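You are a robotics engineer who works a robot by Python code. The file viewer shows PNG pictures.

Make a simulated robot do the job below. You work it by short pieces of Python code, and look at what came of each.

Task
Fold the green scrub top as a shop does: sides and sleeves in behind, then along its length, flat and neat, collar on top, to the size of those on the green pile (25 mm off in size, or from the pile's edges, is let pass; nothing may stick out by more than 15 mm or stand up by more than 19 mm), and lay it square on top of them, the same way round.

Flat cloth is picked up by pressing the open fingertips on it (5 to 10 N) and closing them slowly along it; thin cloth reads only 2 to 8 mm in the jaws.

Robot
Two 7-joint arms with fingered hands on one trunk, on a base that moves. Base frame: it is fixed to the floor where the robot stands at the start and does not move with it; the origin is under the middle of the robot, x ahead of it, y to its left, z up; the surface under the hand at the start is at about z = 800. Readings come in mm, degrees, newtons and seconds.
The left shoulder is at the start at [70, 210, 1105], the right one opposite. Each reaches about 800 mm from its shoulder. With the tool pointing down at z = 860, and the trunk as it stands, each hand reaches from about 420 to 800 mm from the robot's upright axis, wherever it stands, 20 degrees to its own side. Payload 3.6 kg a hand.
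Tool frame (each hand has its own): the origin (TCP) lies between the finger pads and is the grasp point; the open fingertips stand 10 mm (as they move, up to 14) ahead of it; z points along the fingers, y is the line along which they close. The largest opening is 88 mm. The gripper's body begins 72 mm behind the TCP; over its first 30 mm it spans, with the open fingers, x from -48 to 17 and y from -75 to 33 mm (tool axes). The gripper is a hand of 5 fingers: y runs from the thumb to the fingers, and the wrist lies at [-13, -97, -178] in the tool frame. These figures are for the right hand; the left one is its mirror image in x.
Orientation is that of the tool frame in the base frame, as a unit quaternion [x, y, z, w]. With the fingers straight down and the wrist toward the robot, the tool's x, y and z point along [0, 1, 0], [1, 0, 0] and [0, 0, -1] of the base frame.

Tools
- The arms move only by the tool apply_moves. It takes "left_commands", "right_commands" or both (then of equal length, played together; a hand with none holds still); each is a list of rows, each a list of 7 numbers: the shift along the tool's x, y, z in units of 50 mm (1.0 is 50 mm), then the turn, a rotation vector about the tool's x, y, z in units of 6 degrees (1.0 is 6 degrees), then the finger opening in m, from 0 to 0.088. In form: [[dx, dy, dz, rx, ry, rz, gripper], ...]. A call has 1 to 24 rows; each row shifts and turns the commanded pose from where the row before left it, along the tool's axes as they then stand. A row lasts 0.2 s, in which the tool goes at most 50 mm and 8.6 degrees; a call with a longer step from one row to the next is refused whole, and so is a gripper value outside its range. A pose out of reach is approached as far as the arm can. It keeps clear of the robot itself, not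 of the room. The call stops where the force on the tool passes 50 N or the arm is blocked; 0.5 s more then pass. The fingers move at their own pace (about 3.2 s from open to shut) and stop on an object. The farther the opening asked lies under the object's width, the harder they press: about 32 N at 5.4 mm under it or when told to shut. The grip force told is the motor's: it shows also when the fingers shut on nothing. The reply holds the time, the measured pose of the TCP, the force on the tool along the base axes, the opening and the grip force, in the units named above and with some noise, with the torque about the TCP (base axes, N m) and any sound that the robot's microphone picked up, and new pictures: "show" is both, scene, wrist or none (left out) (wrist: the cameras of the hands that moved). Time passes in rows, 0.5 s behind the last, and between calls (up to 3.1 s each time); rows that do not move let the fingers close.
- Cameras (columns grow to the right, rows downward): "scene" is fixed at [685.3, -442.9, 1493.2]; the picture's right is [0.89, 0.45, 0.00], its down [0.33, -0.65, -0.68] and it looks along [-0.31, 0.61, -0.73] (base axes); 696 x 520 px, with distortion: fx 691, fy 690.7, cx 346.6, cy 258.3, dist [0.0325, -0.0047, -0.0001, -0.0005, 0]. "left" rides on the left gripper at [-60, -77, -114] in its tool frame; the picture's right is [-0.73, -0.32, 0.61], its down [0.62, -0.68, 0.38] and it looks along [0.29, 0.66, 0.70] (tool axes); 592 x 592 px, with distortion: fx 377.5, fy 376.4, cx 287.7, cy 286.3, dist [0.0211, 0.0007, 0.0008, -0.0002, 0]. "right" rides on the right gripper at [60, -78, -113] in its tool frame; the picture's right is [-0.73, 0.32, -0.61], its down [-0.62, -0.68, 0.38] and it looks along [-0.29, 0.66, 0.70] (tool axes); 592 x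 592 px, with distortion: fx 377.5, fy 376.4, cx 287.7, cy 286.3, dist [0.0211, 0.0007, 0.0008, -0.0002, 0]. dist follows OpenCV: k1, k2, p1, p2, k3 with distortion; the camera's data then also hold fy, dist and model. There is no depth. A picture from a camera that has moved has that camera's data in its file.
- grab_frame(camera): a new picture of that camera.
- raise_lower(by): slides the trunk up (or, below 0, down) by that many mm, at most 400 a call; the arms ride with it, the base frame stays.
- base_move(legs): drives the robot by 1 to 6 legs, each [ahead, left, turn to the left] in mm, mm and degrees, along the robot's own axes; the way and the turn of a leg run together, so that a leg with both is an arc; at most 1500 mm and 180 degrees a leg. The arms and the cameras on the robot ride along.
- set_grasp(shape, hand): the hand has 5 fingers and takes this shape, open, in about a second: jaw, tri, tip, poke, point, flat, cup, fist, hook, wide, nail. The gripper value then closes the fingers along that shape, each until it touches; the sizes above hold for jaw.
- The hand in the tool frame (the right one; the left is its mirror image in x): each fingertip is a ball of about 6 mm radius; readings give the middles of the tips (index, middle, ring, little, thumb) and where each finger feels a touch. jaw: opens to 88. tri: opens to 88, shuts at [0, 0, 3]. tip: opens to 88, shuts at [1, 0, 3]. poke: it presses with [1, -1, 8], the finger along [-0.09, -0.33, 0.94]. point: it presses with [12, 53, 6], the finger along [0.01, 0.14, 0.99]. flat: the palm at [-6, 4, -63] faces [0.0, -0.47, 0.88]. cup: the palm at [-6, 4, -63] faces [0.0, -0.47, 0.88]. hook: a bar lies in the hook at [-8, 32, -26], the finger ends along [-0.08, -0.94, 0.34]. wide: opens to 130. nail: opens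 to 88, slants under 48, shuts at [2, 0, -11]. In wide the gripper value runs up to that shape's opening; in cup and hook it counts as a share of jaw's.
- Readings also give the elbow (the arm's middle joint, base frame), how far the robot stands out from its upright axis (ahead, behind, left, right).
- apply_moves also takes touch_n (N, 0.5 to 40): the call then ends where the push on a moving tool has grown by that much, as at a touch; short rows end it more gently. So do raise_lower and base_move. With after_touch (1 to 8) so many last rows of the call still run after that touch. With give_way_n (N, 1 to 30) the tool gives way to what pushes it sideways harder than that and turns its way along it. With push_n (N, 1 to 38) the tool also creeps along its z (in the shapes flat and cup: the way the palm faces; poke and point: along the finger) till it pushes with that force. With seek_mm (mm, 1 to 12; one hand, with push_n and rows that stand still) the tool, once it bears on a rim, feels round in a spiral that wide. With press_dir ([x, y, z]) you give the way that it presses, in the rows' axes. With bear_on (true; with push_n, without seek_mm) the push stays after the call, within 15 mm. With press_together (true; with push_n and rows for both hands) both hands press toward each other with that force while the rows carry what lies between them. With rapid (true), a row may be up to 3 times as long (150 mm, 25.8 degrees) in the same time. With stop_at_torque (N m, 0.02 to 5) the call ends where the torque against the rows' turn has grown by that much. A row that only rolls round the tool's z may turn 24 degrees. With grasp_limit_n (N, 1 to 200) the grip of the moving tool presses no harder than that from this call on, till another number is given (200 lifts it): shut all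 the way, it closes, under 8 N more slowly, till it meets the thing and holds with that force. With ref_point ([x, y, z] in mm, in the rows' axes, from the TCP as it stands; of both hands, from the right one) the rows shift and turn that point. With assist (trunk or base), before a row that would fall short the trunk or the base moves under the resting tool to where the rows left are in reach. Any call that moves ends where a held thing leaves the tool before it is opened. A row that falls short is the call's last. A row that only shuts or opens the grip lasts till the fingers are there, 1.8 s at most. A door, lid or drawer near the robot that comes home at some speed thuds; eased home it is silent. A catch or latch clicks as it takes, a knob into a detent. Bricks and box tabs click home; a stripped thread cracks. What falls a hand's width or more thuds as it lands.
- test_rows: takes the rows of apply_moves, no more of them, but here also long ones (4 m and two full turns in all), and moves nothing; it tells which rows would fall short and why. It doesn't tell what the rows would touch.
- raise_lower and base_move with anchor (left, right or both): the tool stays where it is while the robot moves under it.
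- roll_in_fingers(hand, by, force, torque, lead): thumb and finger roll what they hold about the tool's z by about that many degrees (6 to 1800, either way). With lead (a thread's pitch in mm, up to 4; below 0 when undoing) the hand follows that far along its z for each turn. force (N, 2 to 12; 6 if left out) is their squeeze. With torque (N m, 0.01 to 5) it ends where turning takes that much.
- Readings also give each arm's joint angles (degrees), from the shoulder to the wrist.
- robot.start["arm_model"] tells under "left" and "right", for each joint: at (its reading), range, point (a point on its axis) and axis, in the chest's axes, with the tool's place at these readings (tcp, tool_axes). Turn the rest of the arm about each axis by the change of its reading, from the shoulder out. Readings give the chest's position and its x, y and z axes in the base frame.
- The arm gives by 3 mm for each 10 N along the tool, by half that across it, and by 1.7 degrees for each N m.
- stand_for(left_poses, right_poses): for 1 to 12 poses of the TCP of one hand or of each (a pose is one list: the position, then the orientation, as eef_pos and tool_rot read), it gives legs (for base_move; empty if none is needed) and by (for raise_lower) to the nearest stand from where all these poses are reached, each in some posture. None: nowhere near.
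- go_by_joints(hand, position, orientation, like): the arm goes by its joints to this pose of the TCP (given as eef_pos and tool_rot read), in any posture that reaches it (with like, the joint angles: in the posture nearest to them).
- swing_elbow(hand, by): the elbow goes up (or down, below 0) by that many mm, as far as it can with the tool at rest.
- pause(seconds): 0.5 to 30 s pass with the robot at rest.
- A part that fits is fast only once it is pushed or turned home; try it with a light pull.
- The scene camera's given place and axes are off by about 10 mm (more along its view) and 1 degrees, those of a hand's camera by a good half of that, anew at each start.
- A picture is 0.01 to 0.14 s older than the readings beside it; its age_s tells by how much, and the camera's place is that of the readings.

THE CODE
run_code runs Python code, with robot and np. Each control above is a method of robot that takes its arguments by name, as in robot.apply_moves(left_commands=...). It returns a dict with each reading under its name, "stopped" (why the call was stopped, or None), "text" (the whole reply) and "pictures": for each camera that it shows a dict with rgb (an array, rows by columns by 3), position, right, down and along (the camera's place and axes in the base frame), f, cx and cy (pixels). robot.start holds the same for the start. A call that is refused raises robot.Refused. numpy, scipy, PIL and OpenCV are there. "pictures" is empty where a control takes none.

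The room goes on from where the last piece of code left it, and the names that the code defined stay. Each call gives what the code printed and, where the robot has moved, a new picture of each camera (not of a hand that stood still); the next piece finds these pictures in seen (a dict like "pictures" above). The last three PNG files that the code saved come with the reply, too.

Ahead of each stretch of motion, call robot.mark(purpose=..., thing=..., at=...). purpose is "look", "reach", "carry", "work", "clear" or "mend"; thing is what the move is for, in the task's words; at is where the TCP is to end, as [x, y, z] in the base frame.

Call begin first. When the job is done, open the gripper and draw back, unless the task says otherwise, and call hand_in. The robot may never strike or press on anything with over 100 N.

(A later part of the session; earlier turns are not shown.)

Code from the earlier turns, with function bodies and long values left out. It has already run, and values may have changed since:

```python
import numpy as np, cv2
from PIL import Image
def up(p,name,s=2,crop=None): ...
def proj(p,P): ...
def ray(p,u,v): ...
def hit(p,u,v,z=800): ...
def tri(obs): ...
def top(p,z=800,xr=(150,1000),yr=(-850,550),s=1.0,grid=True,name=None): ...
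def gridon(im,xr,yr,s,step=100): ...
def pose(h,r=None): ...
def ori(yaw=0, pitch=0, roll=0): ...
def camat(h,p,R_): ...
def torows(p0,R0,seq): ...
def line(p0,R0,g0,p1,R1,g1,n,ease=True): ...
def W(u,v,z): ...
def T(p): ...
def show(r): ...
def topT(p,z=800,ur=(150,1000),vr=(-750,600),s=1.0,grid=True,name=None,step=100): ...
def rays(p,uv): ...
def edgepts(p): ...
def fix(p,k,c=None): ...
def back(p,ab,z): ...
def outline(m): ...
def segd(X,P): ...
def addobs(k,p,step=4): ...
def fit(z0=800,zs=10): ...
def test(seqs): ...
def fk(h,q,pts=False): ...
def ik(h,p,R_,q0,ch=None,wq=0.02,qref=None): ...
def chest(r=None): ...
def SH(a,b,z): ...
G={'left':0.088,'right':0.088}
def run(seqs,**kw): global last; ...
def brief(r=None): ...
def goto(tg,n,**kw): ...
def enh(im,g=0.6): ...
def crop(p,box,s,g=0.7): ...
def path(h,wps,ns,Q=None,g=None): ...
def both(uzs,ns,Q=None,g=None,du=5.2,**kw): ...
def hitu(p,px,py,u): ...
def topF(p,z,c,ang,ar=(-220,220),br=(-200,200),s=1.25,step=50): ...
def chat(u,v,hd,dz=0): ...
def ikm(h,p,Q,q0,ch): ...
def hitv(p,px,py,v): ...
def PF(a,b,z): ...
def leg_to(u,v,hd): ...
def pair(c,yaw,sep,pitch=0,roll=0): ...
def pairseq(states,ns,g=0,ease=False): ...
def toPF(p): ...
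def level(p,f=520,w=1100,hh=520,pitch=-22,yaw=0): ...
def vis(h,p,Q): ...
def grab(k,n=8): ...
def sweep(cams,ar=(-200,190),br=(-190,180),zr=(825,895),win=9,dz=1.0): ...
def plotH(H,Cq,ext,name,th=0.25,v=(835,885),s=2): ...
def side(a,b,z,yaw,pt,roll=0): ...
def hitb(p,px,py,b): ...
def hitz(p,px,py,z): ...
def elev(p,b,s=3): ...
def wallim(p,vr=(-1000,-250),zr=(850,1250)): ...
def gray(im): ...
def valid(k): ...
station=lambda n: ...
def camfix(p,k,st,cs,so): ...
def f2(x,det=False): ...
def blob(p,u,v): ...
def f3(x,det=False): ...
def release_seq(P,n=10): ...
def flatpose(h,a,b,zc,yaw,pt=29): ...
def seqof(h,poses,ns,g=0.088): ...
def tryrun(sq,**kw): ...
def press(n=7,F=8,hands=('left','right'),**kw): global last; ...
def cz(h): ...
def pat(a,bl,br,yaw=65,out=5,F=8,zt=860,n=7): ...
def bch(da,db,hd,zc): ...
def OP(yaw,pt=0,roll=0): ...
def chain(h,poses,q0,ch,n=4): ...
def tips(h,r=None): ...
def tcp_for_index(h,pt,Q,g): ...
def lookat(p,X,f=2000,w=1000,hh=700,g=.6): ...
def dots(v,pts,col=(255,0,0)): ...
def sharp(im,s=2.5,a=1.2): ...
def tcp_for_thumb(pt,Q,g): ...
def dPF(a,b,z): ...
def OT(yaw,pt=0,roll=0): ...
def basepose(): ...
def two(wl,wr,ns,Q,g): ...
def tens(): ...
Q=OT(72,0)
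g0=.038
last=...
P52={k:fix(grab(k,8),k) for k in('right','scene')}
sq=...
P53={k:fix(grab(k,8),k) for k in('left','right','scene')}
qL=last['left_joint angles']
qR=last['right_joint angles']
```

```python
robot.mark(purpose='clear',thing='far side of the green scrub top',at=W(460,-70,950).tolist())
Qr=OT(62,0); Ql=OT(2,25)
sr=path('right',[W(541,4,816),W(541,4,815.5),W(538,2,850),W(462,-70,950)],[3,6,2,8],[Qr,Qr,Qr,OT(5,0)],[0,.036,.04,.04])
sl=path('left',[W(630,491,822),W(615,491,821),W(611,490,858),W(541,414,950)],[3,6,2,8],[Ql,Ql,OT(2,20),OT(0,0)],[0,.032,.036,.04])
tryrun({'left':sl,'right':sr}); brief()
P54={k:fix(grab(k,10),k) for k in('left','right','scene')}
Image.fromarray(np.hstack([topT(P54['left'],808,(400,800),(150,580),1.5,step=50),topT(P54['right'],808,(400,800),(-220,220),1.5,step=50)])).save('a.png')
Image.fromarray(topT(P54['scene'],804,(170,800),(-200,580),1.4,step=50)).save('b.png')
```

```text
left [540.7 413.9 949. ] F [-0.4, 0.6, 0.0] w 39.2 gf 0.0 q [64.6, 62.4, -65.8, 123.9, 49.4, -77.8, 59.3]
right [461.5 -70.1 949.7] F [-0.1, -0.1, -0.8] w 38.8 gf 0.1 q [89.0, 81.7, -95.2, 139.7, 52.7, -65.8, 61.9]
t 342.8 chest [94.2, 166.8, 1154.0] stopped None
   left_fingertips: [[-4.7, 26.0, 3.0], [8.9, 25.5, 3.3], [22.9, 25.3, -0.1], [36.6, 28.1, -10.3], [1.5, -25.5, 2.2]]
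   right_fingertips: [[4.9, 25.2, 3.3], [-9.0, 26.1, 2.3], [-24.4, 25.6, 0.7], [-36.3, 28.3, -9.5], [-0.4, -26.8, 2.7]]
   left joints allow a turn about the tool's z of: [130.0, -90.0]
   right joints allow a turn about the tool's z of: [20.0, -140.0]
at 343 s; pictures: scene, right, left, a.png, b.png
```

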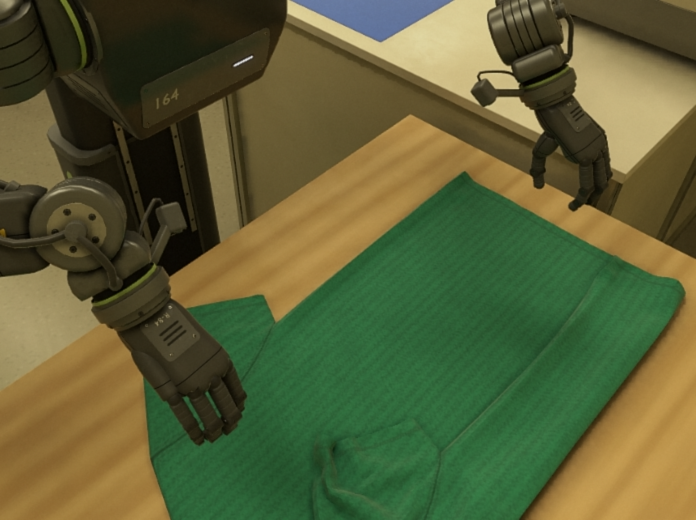

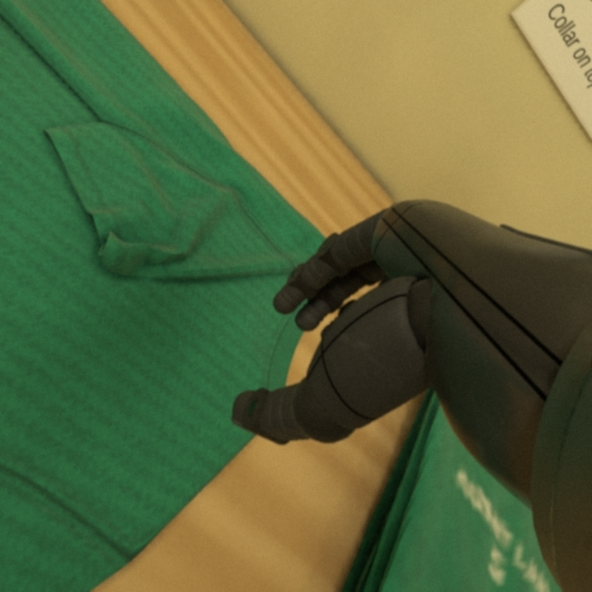

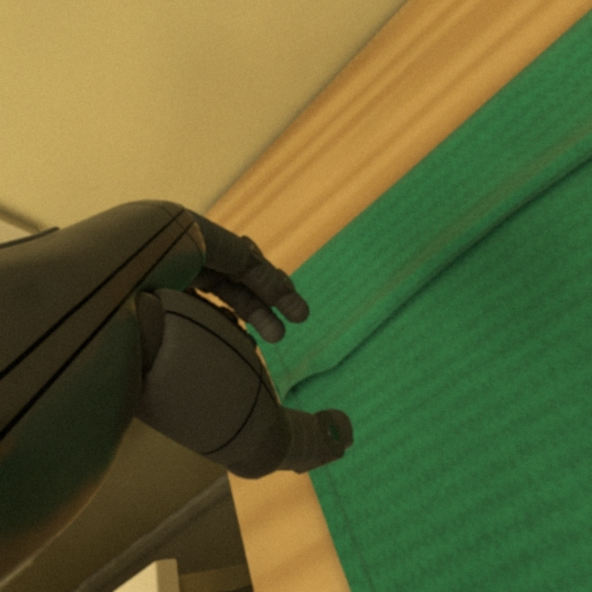

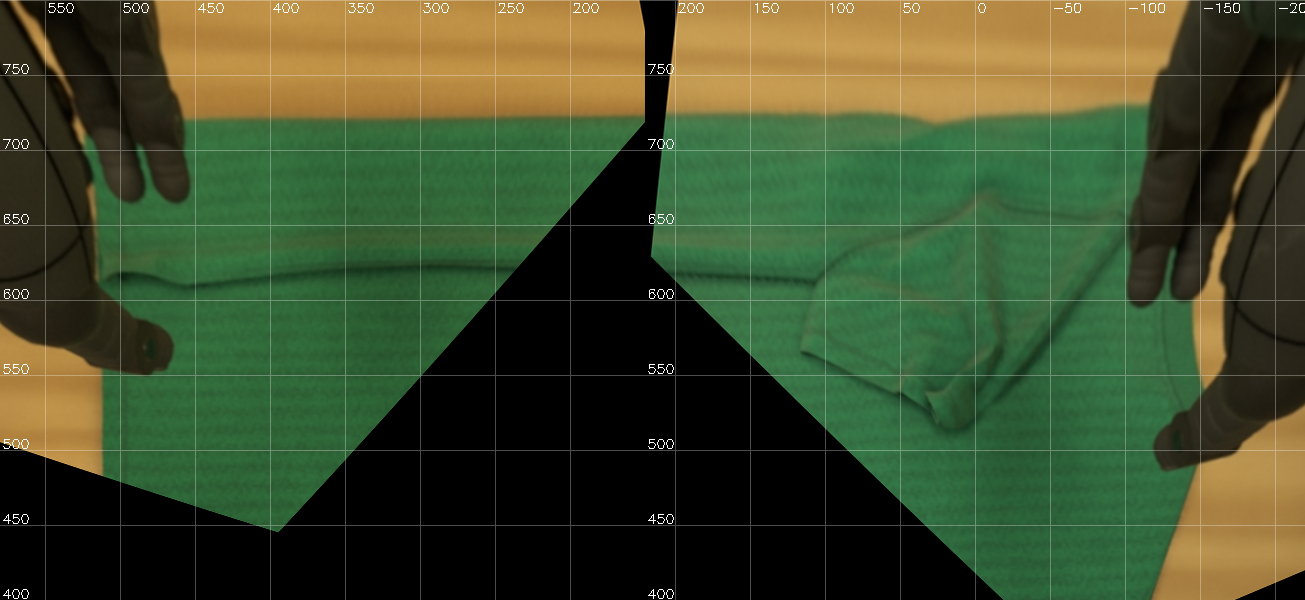

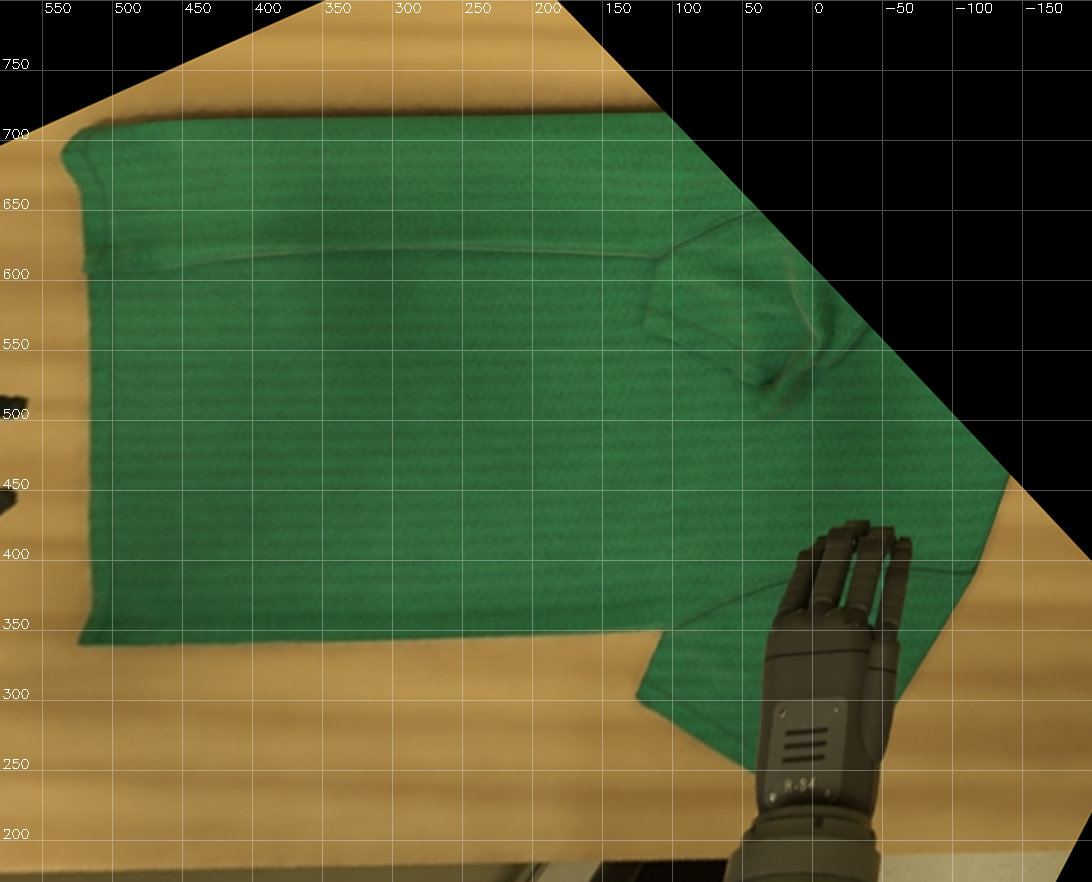

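```python
P54={k:fix(grab(k,20),k) for k in('right','scene')}|{'left':P54['left']}
Image.fromarray(sharp(lookat(P54['right'],W(580,10,812),1300,1100,800,.6)['rgb'],5)).save('a.png')
Image.fromarray(sharp(lookat(P54['scene'],W(560,50,812),3500,1000,700,.6)['rgb'],8)).save('b.png')
print(T(P54['right']['position']))
```

```text
[ 371.6  -18.5 1065.7]
at 343 s; pictures: a.png, b.png
```

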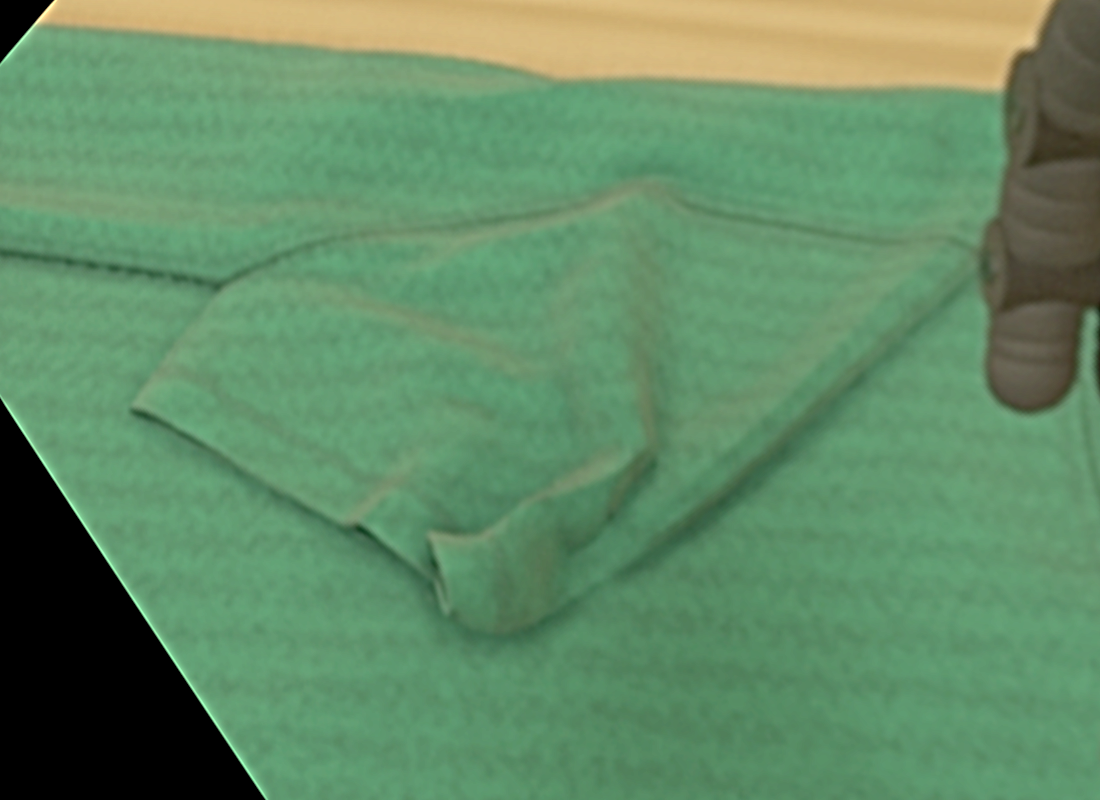

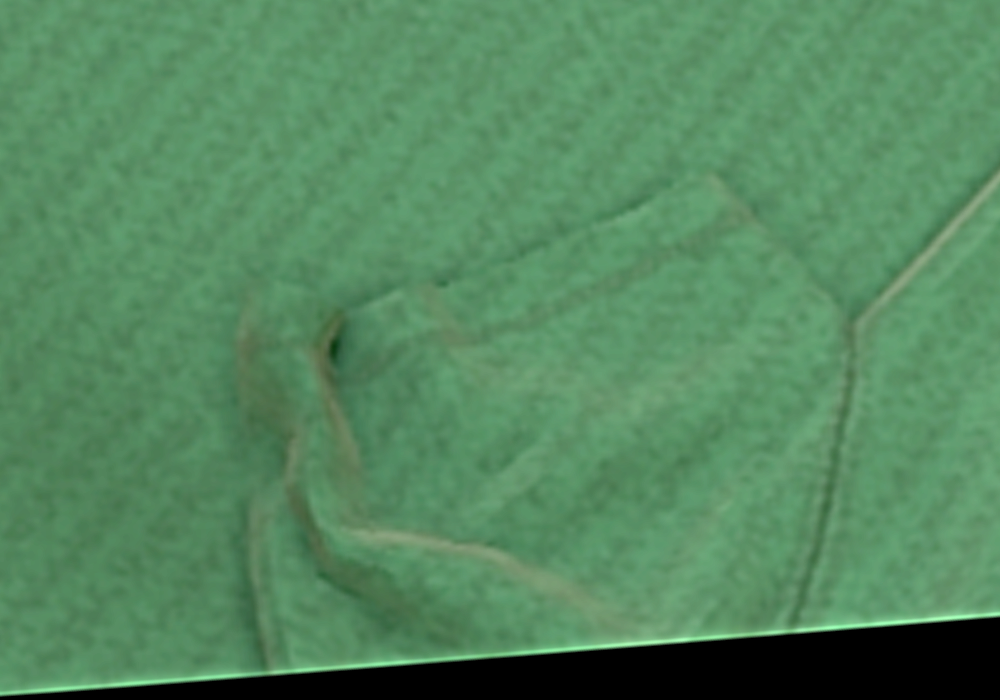

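```python
robot.mark(purpose='reach',thing='near sleeve and hem corner of the green scrub top',at=W(243,3,812).tolist())
last=robot.base_move(legs=[leg_to(-150,262,0)]); print(basepose()); brief()
P55={k:fix(grab(k,10),k) for k in('left','right','scene')}
Image.fromarray(np.hstack([topT(P55['left'],802,(170,760),(250,580),1.4,step=50),topT(P55['right'],802,(170,760),(-220,220),1.4,step=50)])).save('a.png')
Image.fromarray(topT(P55['scene'],802,(170,800),(-200,580),1.4,step=50)).save('b.png')
```

```text
[-147.8  262.3    0. ]
left [354.1 488.8 949.3] F [-0.6, 0.3, 0.3] w 39.2 gf 0.1 q [64.7, 62.2, -65.7, 123.7, 49.6, -77.9, 59.2]
right [274.    5.3 949.2] F [0.1, 0.4, -0.6] w 38.8 gf 0.1 q [89.0, 81.6, -95.2, 139.6, 52.8, -65.8, 61.8]
t 345.1 chest [-64.1, 292.3, 1154.0] stopped None
   left_fingertips: [[-4.7, 26.0, 3.0], [8.9, 25.5, 3.3], [22.9, 25.3, -0.1], [36.6, 28.1, -10.3], [1.5, -25.5, 2.2]]
   right_fingertips: [[4.9, 25.2, 3.3], [-9.0, 26.1, 2.3], [-24.4, 25.6, 0.7], [-36.3, 28.3, -9.5], [-0.4, -26.8, 2.7]]
at 345 s; pictures: scene, right, left, a.png, b.png
```

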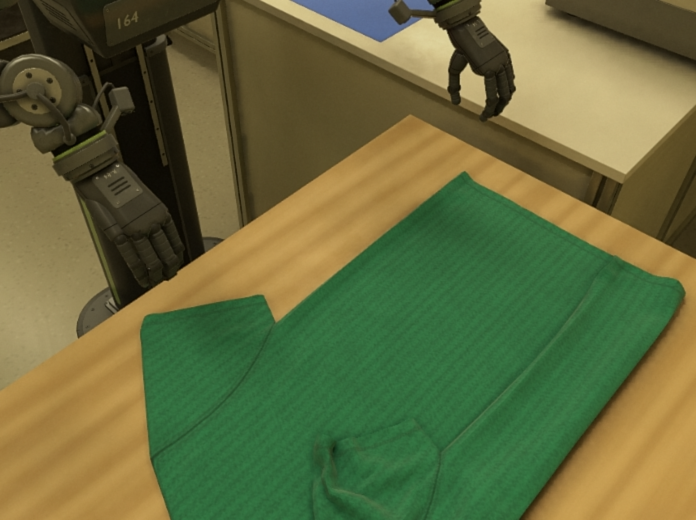

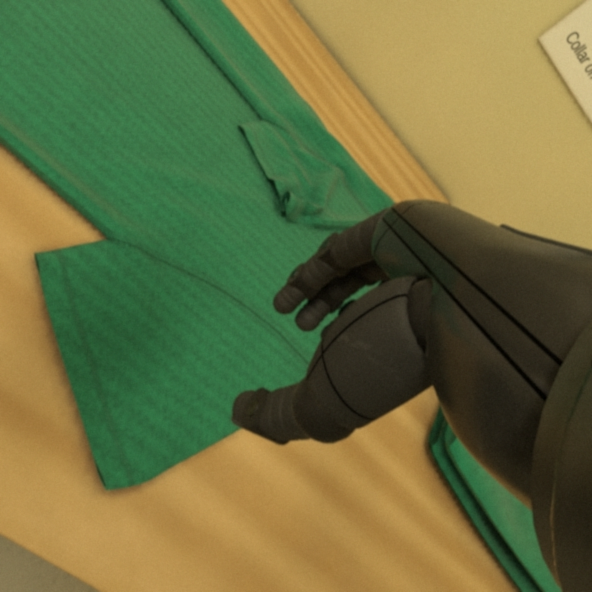

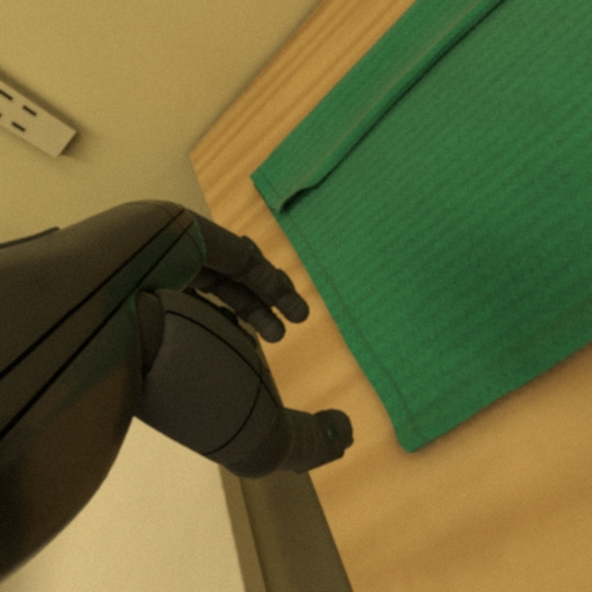

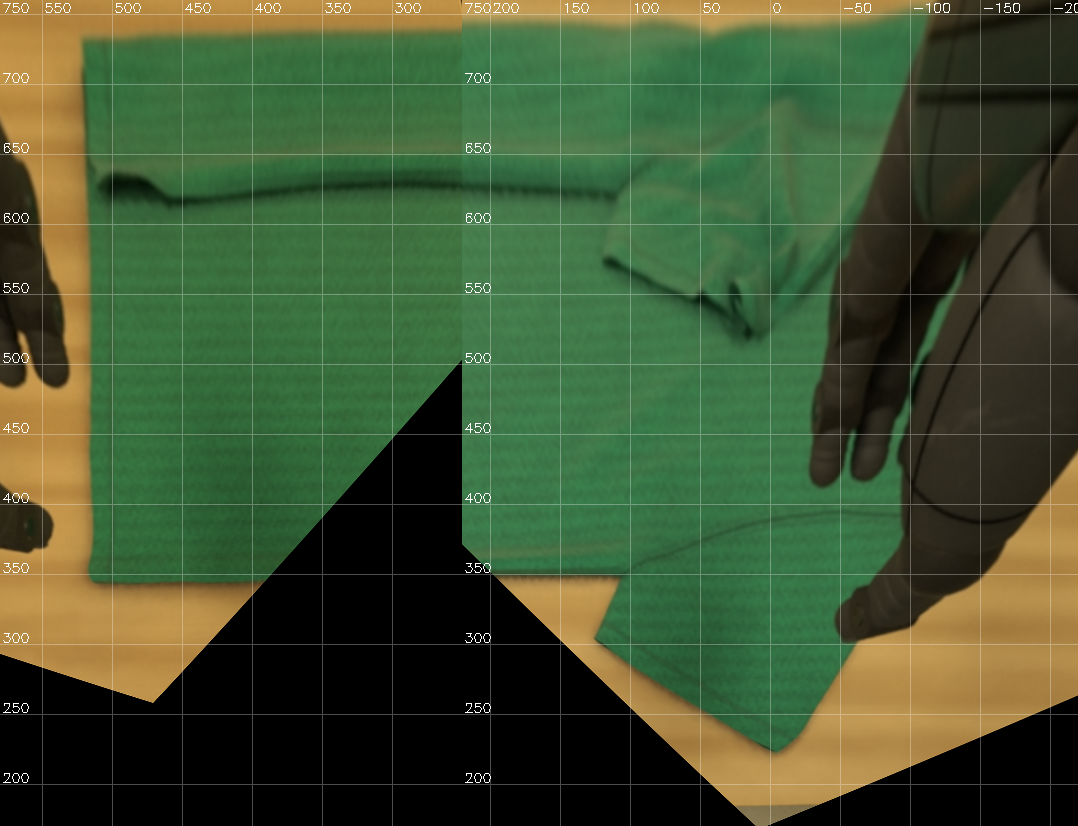

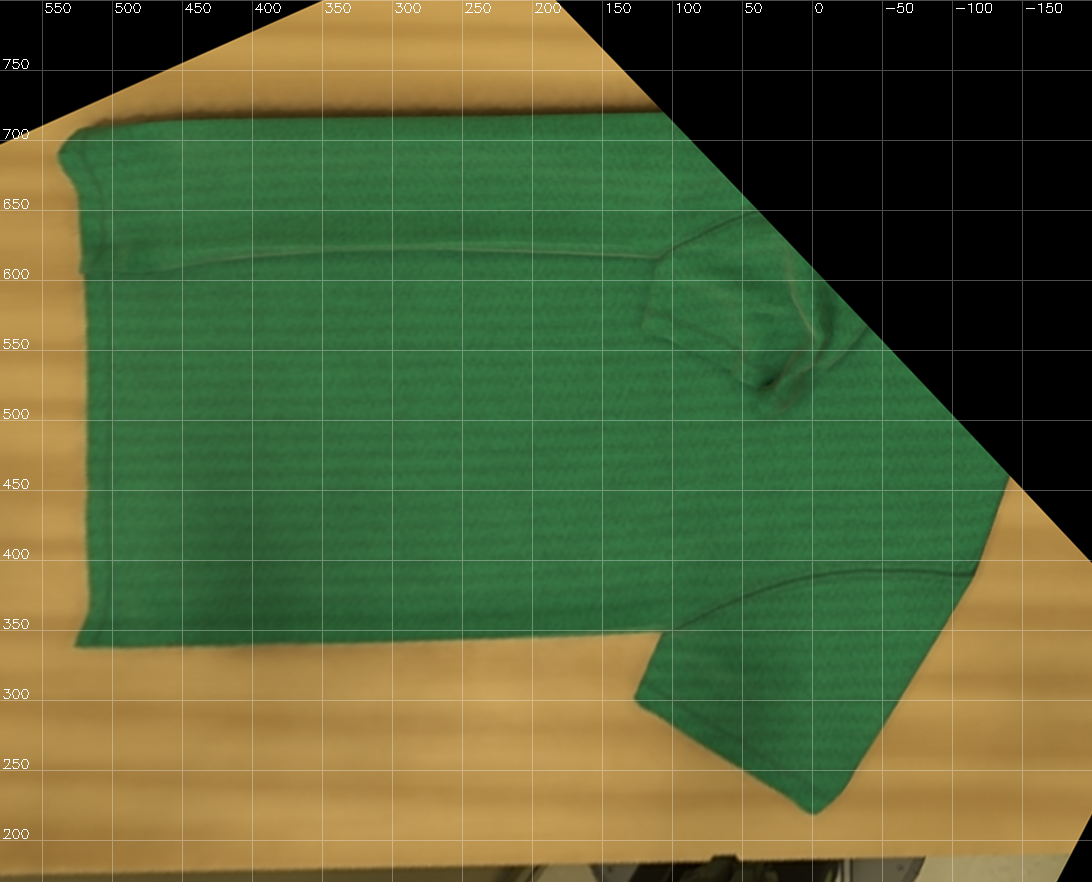

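```python
g0=.036; Q=OT(1,4)
sq={'left':line(*pose('left'),.04,W(357,489,819),Q,g0,6),'right':line(*pose('right'),.04,W(236,3,819),Q,g0,6)}
def pinch(hands,g0,F,lim,fy=0.0,n0=7,st=.004):
    global last
    n=int(round(g0/st)); rows=[[0,0,0,0,0,0,g0]]*n0+[[0,fy*g0*1000/n/50,0,0,0,0,float(g)] for g in np.linspace(g0,0,n+1)[1:]]+[[0,0,0,0,0,0,0]]*2
    last=robot.apply_moves(**{h+'_commands':rows for h in hands},push_n=F,grasp_limit_n=lim)
    for h in hands: G[h]=0
if tryrun(sq): pinch(('left','right'),g0,5,10,fy=0.45)
brief()
```

```text
left [374.  489.7 810. ] F [-1.5, 1.0, 4.6] w 8.4 gf 9.5 q [51.6, 57.3, -75.9, 112.1, 25.3, -60.2, 69.0]
right [251.7   3.8 809.7] F [-1.1, -0.1, 5.1] w 10.8 gf 10.1 q [66.0, 76.8, -105.6, 134.4, 11.7, -56.6, 86.6]
t 350.9 chest [-66.2, 293.1, 1153.6] stopped None
   left_mean force: [-1.93, 0.82, 4.51]
   left_fingertips: [[-4.7, 7.3, 1.8], [8.1, 8.8, 2.0], [22.9, 4.6, 0.4], [36.3, 7.0, -10.0], [-0.5, -5.1, 0.5]]
   right_mean force: [-1.38, 0.06, 4.74]
   right_fingertips: [[5.3, 6.7, 1.9], [-9.0, 9.3, 1.7], [-22.9, 5.9, 0.7], [-35.3, 8.1, -10.4], [1.0, -4.5, 0.0]]
   left joints allow a turn about the tool's z of: [170.0, -30.0]
   right joints allow a turn about the tool's z of: [20.0, -40.0]
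at 351 s; pictures: scene, right, left
```

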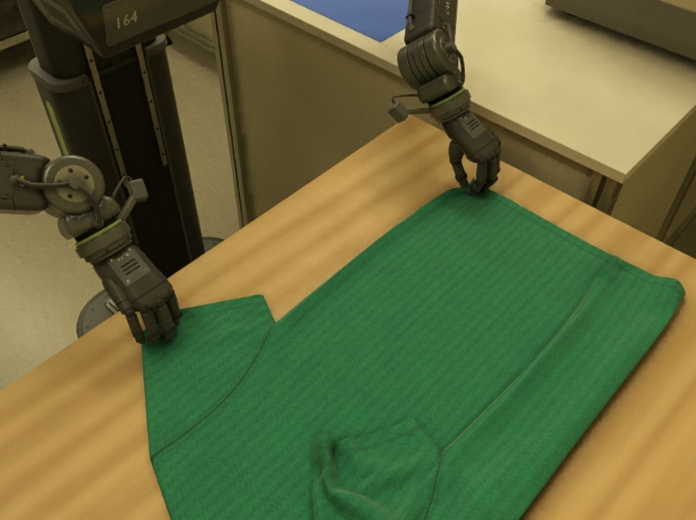

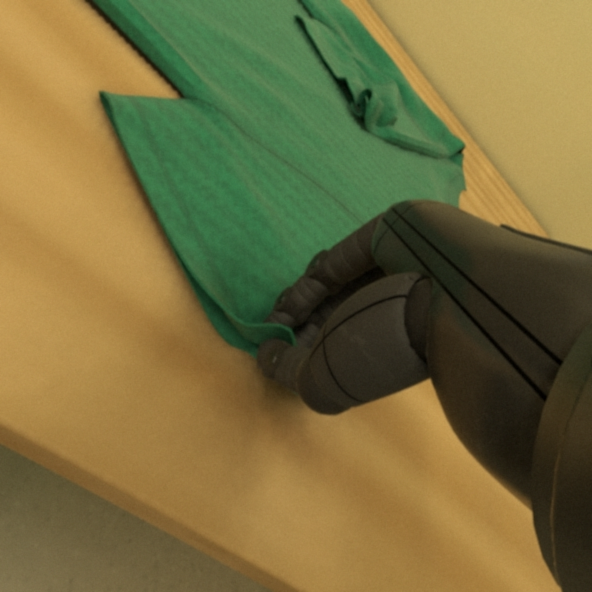

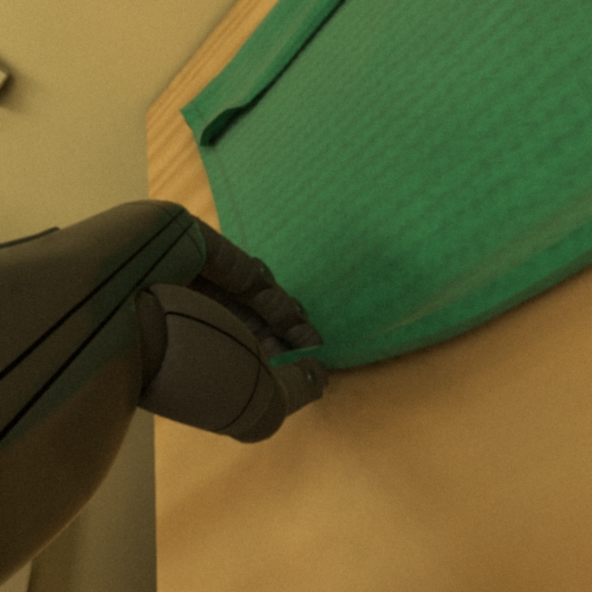

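```python
robot.mark(purpose='work',thing='near side and sleeve of the green scrub top',at=W(645,10,826).tolist())
sq={'left':path('left',[W(376,489,826),W(382,490,845),W(392,490,856)],[3,3,3],OT(1,4),0),'right':path('right',[W(266,4,842),W(322,5,908),W(392,6,966)],[3,3,3],OT(1,4),0)}
tryrun(sq); brief()
```

```text
left [392.  489.6 853.5] F [-0.6, 0.3, -0.1] w 8.0 gf 9.8 q [56.9, 57.2, -73.1, 112.7, 33.4, -64.4, 63.9]
right [392.9   5.6 964.9] F [-0.5, 0.5, -1.1] w 2.8 gf 9.9 q [90.6, 66.1, -93.4, 116.8, 54.6, -62.8, 59.1]
t 353.3 chest [-64.1, 292.6, 1151.3] stopped None
   left_fingertips: [[-5.3, 8.4, 1.9], [8.1, 8.8, 2.0], [23.3, 4.4, -0.3], [36.1, 5.7, -9.9], [-1.3, -4.1, -0.4]]
   right_fingertips: [[3.6, 7.2, 3.2], [-9.7, 6.8, 3.4], [-23.2, 2.1, 0.6], [-34.7, 4.5, -9.8], [0.8, -1.0, 0.8]]
   left joints allow a turn about the tool's z of: [140.0, -20.0]
   right joints allow a turn about the tool's z of: [90.0, -110.0]
at 354 s; pictures: scene, right, left
```

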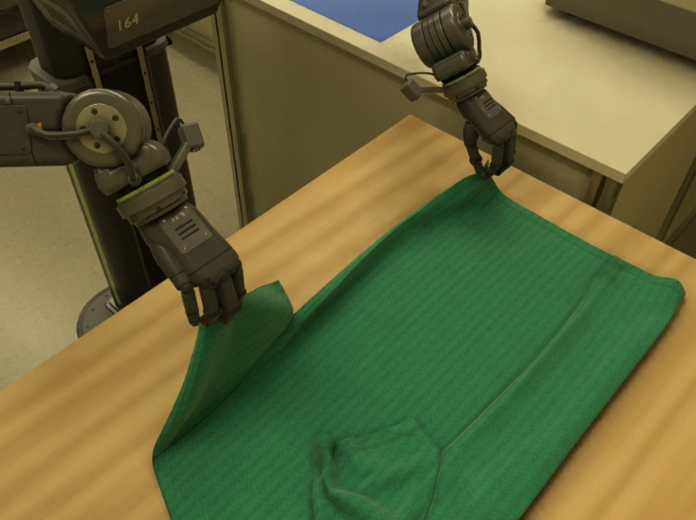

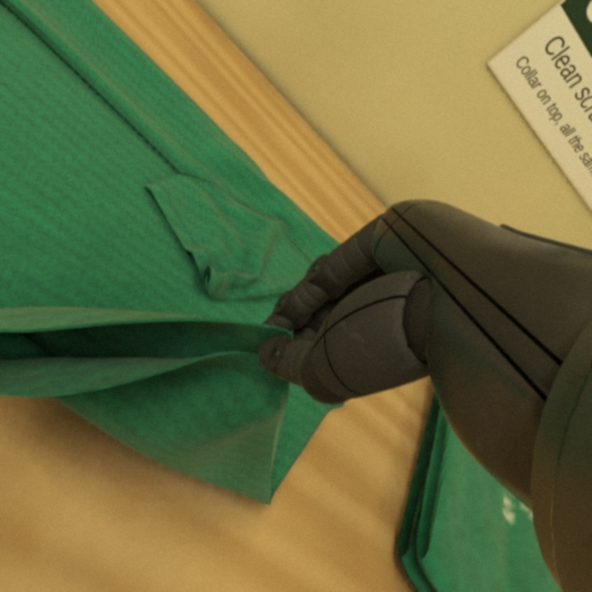

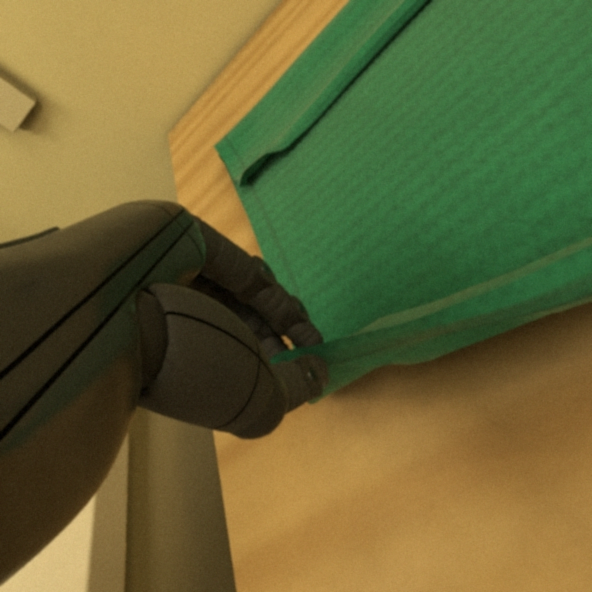

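```python
last=robot.base_move(legs=[[105,0,0]]); brief(); print(basepose())
P56={k:fix(grab(k,6),k) for k in('scene',)}
Image.fromarray(topT(P56['scene'],802,(300,800),(-200,580),1.4,step=50)).save('b.png')
```

```text
left [496.2 490.1 854. ] F [-0.4, 0.2, -0.1] w 8.0 gf 10.1 q [56.9, 57.3, -73.1, 112.7, 33.4, -64.4, 63.9]
right [496.8   6.2 964.3] F [0.0, 0.3, -0.6] w 3.2 gf 10.3 q [90.4, 66.1, -93.4, 116.9, 54.2, -62.7, 59.4]
t 355.9 chest [35.8, 263.6, 1151.3] stopped None
   left_fingertips: [[-5.3, 8.4, 1.9], [8.1, 8.8, 2.0], [23.3, 4.4, -0.3], [36.1, 5.7, -9.9], [-1.3, -4.1, -0.4]]
   right_fingertips: [[3.6, 7.2, 3.2], [-9.7, 6.8, 3.4], [-23.2, 2.1, 0.6], [-34.7, 4.5, -9.8], [0.5, -1.8, 0.8]]
[-39.8 263.8  -0.1]
at 356 s; pictures: scene, right, left, b.png
```

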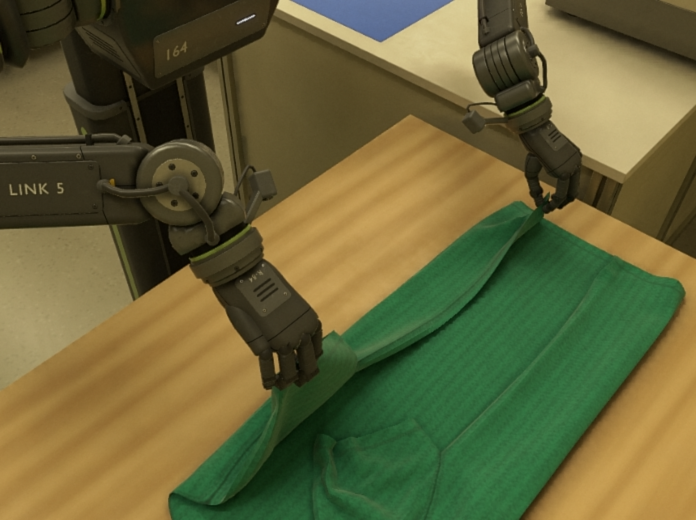

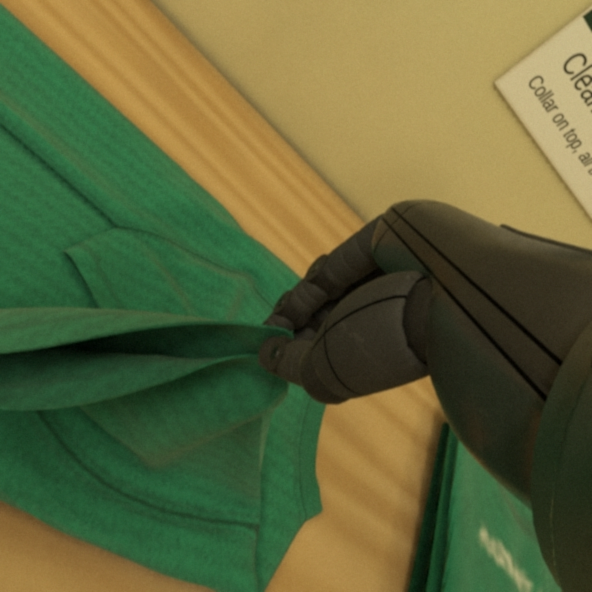

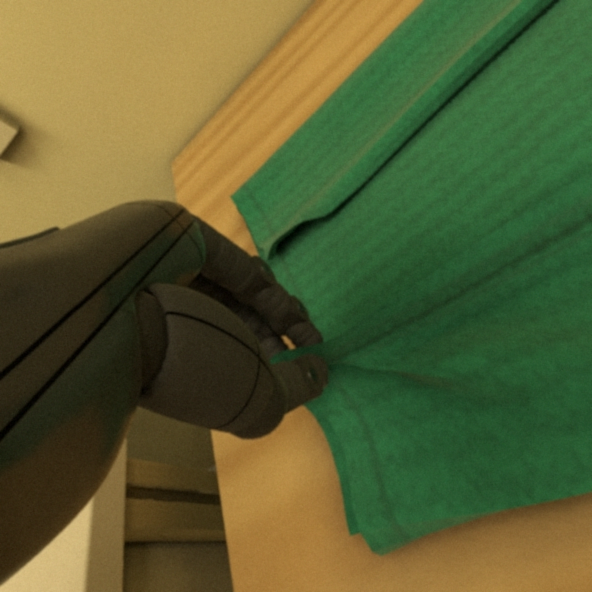

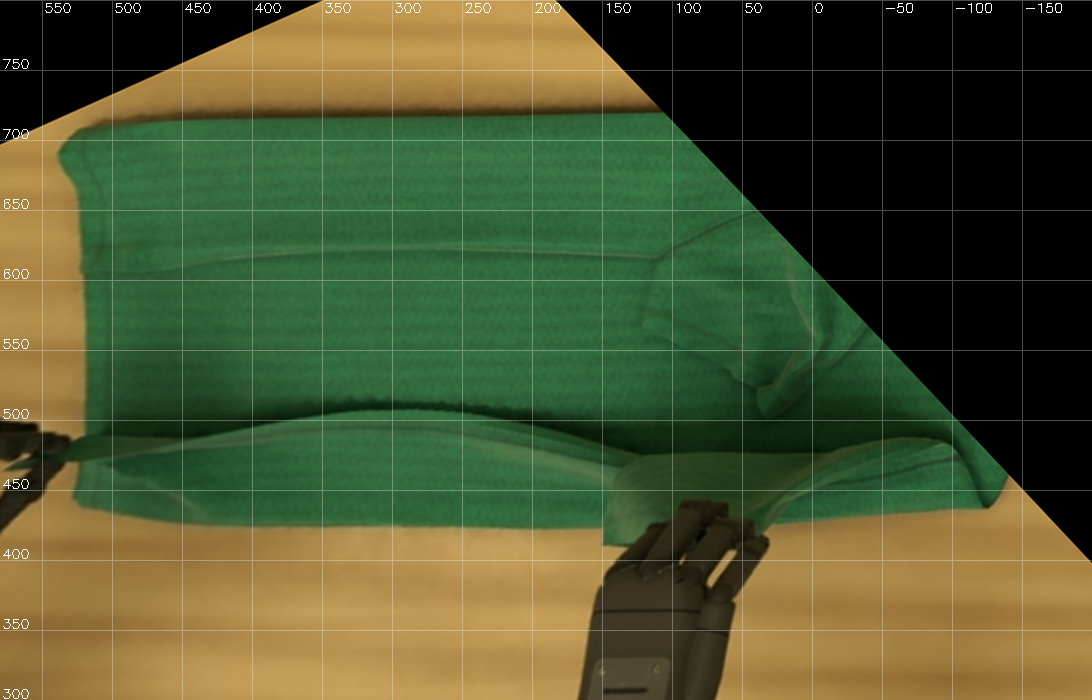

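```python
sq={'left':path('left',[W(505,490,847),W(512,491,835),W(515,491,825)],[3,3,3],[OT(1,-4),OT(1,-12),OT(1,-18)],0),
    'right':path('right',[W(580,6,915),W(640,7,862),W(658,7,833)],[3,3,3],[OT(1,2),OT(1,0),OT(1,-3)],0)}
tryrun(sq); brief()
P57={k:fix(grab(k,8),k) for k in('left','right','scene')}
Image.fromarray(topT(P57['scene'],809,(380,800),(-200,580),1.6,step=50)).save('b.png')
```

```text
left [515.7 490.9 824.3] F [-0.8, 0.7, 0.9] w 8.0 gf 10.0 q [62.6, 45.5, -73.9, 89.0, 57.8, -71.9, 44.9]
right [658.7   7.3 832.5] F [-0.5, 0.3, 0.2] w 3.2 gf 10.3 q [77.2, 32.2, -94.0, 53.4, 70.7, -43.7, 30.0]
t 358.9 chest [37.5, 263.4, 1157.3] stopped None
   left_fingertips: [[-5.3, 8.4, 1.9], [8.1, 8.8, 2.0], [23.3, 4.4, -0.3], [36.1, 5.7, -9.9], [-1.3, -4.1, -0.4]]
   right_fingertips: [[3.6, 7.2, 3.2], [-9.7, 6.8, 3.4], [-23.2, 2.1, 0.6], [-34.7, 4.5, -9.8], [0.8, -2.6, 0.8]]
   left joints allow a turn about the tool's z of: [80.0, -80.0]
   right joints allow a turn about the tool's z of: [60.0, -30.0]
at 359 s; pictures: scene, right, left, b.png
```

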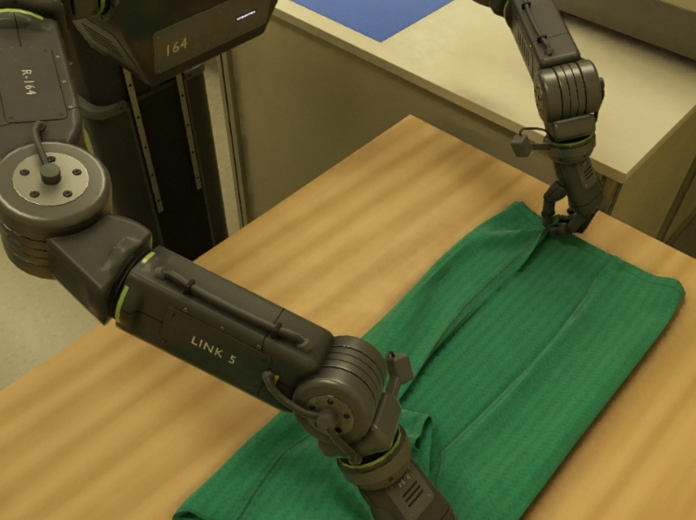

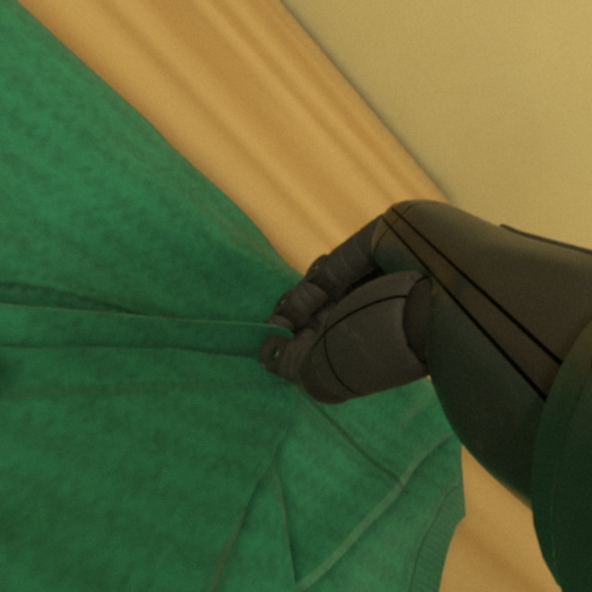

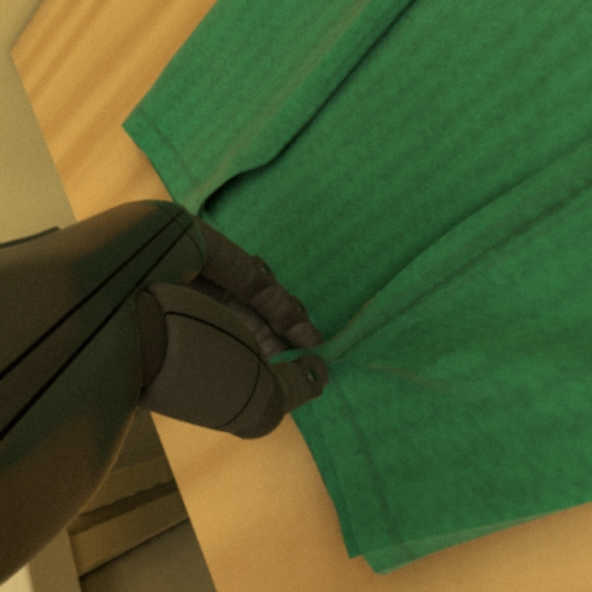

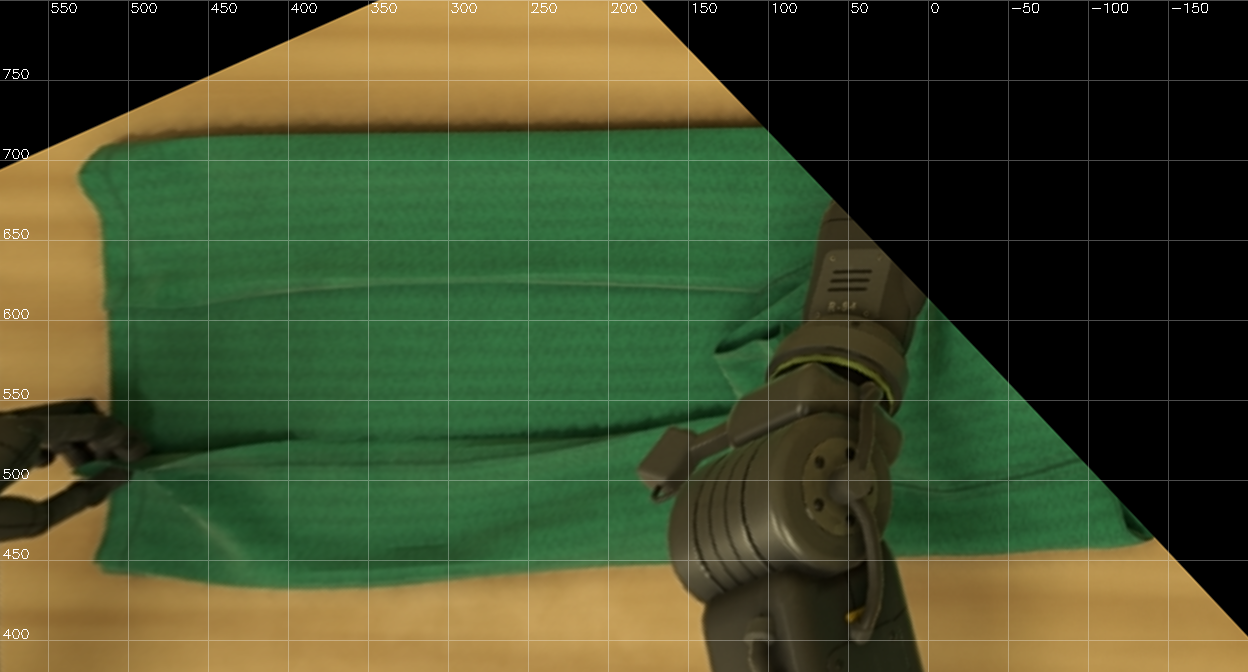

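```python
sq={'left':path('left',[W(520,496,843),W(526,498,838),W(526,497,824)],[3,2,3],None,0),
    'right':path('right',[W(659,0,855),W(664,-6,850),W(665,-5,832)],[3,2,3],None,0)}
tryrun(sq); brief()
P58={k:fix(grab(k,8),k) for k in('left','right','scene')}
Image.fromarray(topT(P58['scene'],809,(380,800),(-200,580),1.6,step=50)).save('b.png')
```

```text
left [525.8 497.8 824.9] F [-0.1, 0.3, 0.7] w 8.0 gf 9.3 q [65.7, 45.2, -77.6, 85.8, 60.3, -69.4, 43.6]
right [665.   -4.5 832.4] F [0.5, 0.2, 0.3] w 3.2 gf 9.9 q [76.4, 31.3, -92.2, 49.0, 72.9, -43.3, 25.1]
t 361.0 chest [37.4, 263.4, 1158.2] stopped None
   left_fingertips: [[-5.3, 8.4, 1.9], [8.1, 8.8, 2.0], [23.3, 4.4, -0.3], [36.1, 5.7, -9.9], [-1.3, -4.1, -0.4]]
   right_fingertips: [[3.6, 7.2, 3.2], [-9.7, 6.8, 3.4], [-23.2, 2.1, 0.6], [-34.7, 4.5, -9.8], [-0.3, -2.2, 1.6]]
   left joints allow a turn about the tool's z of: [80.0, -80.0]
   right joints allow a turn about the tool's z of: [60.0, -20.0]
at 361 s; pictures: scene, right, left, b.png
```

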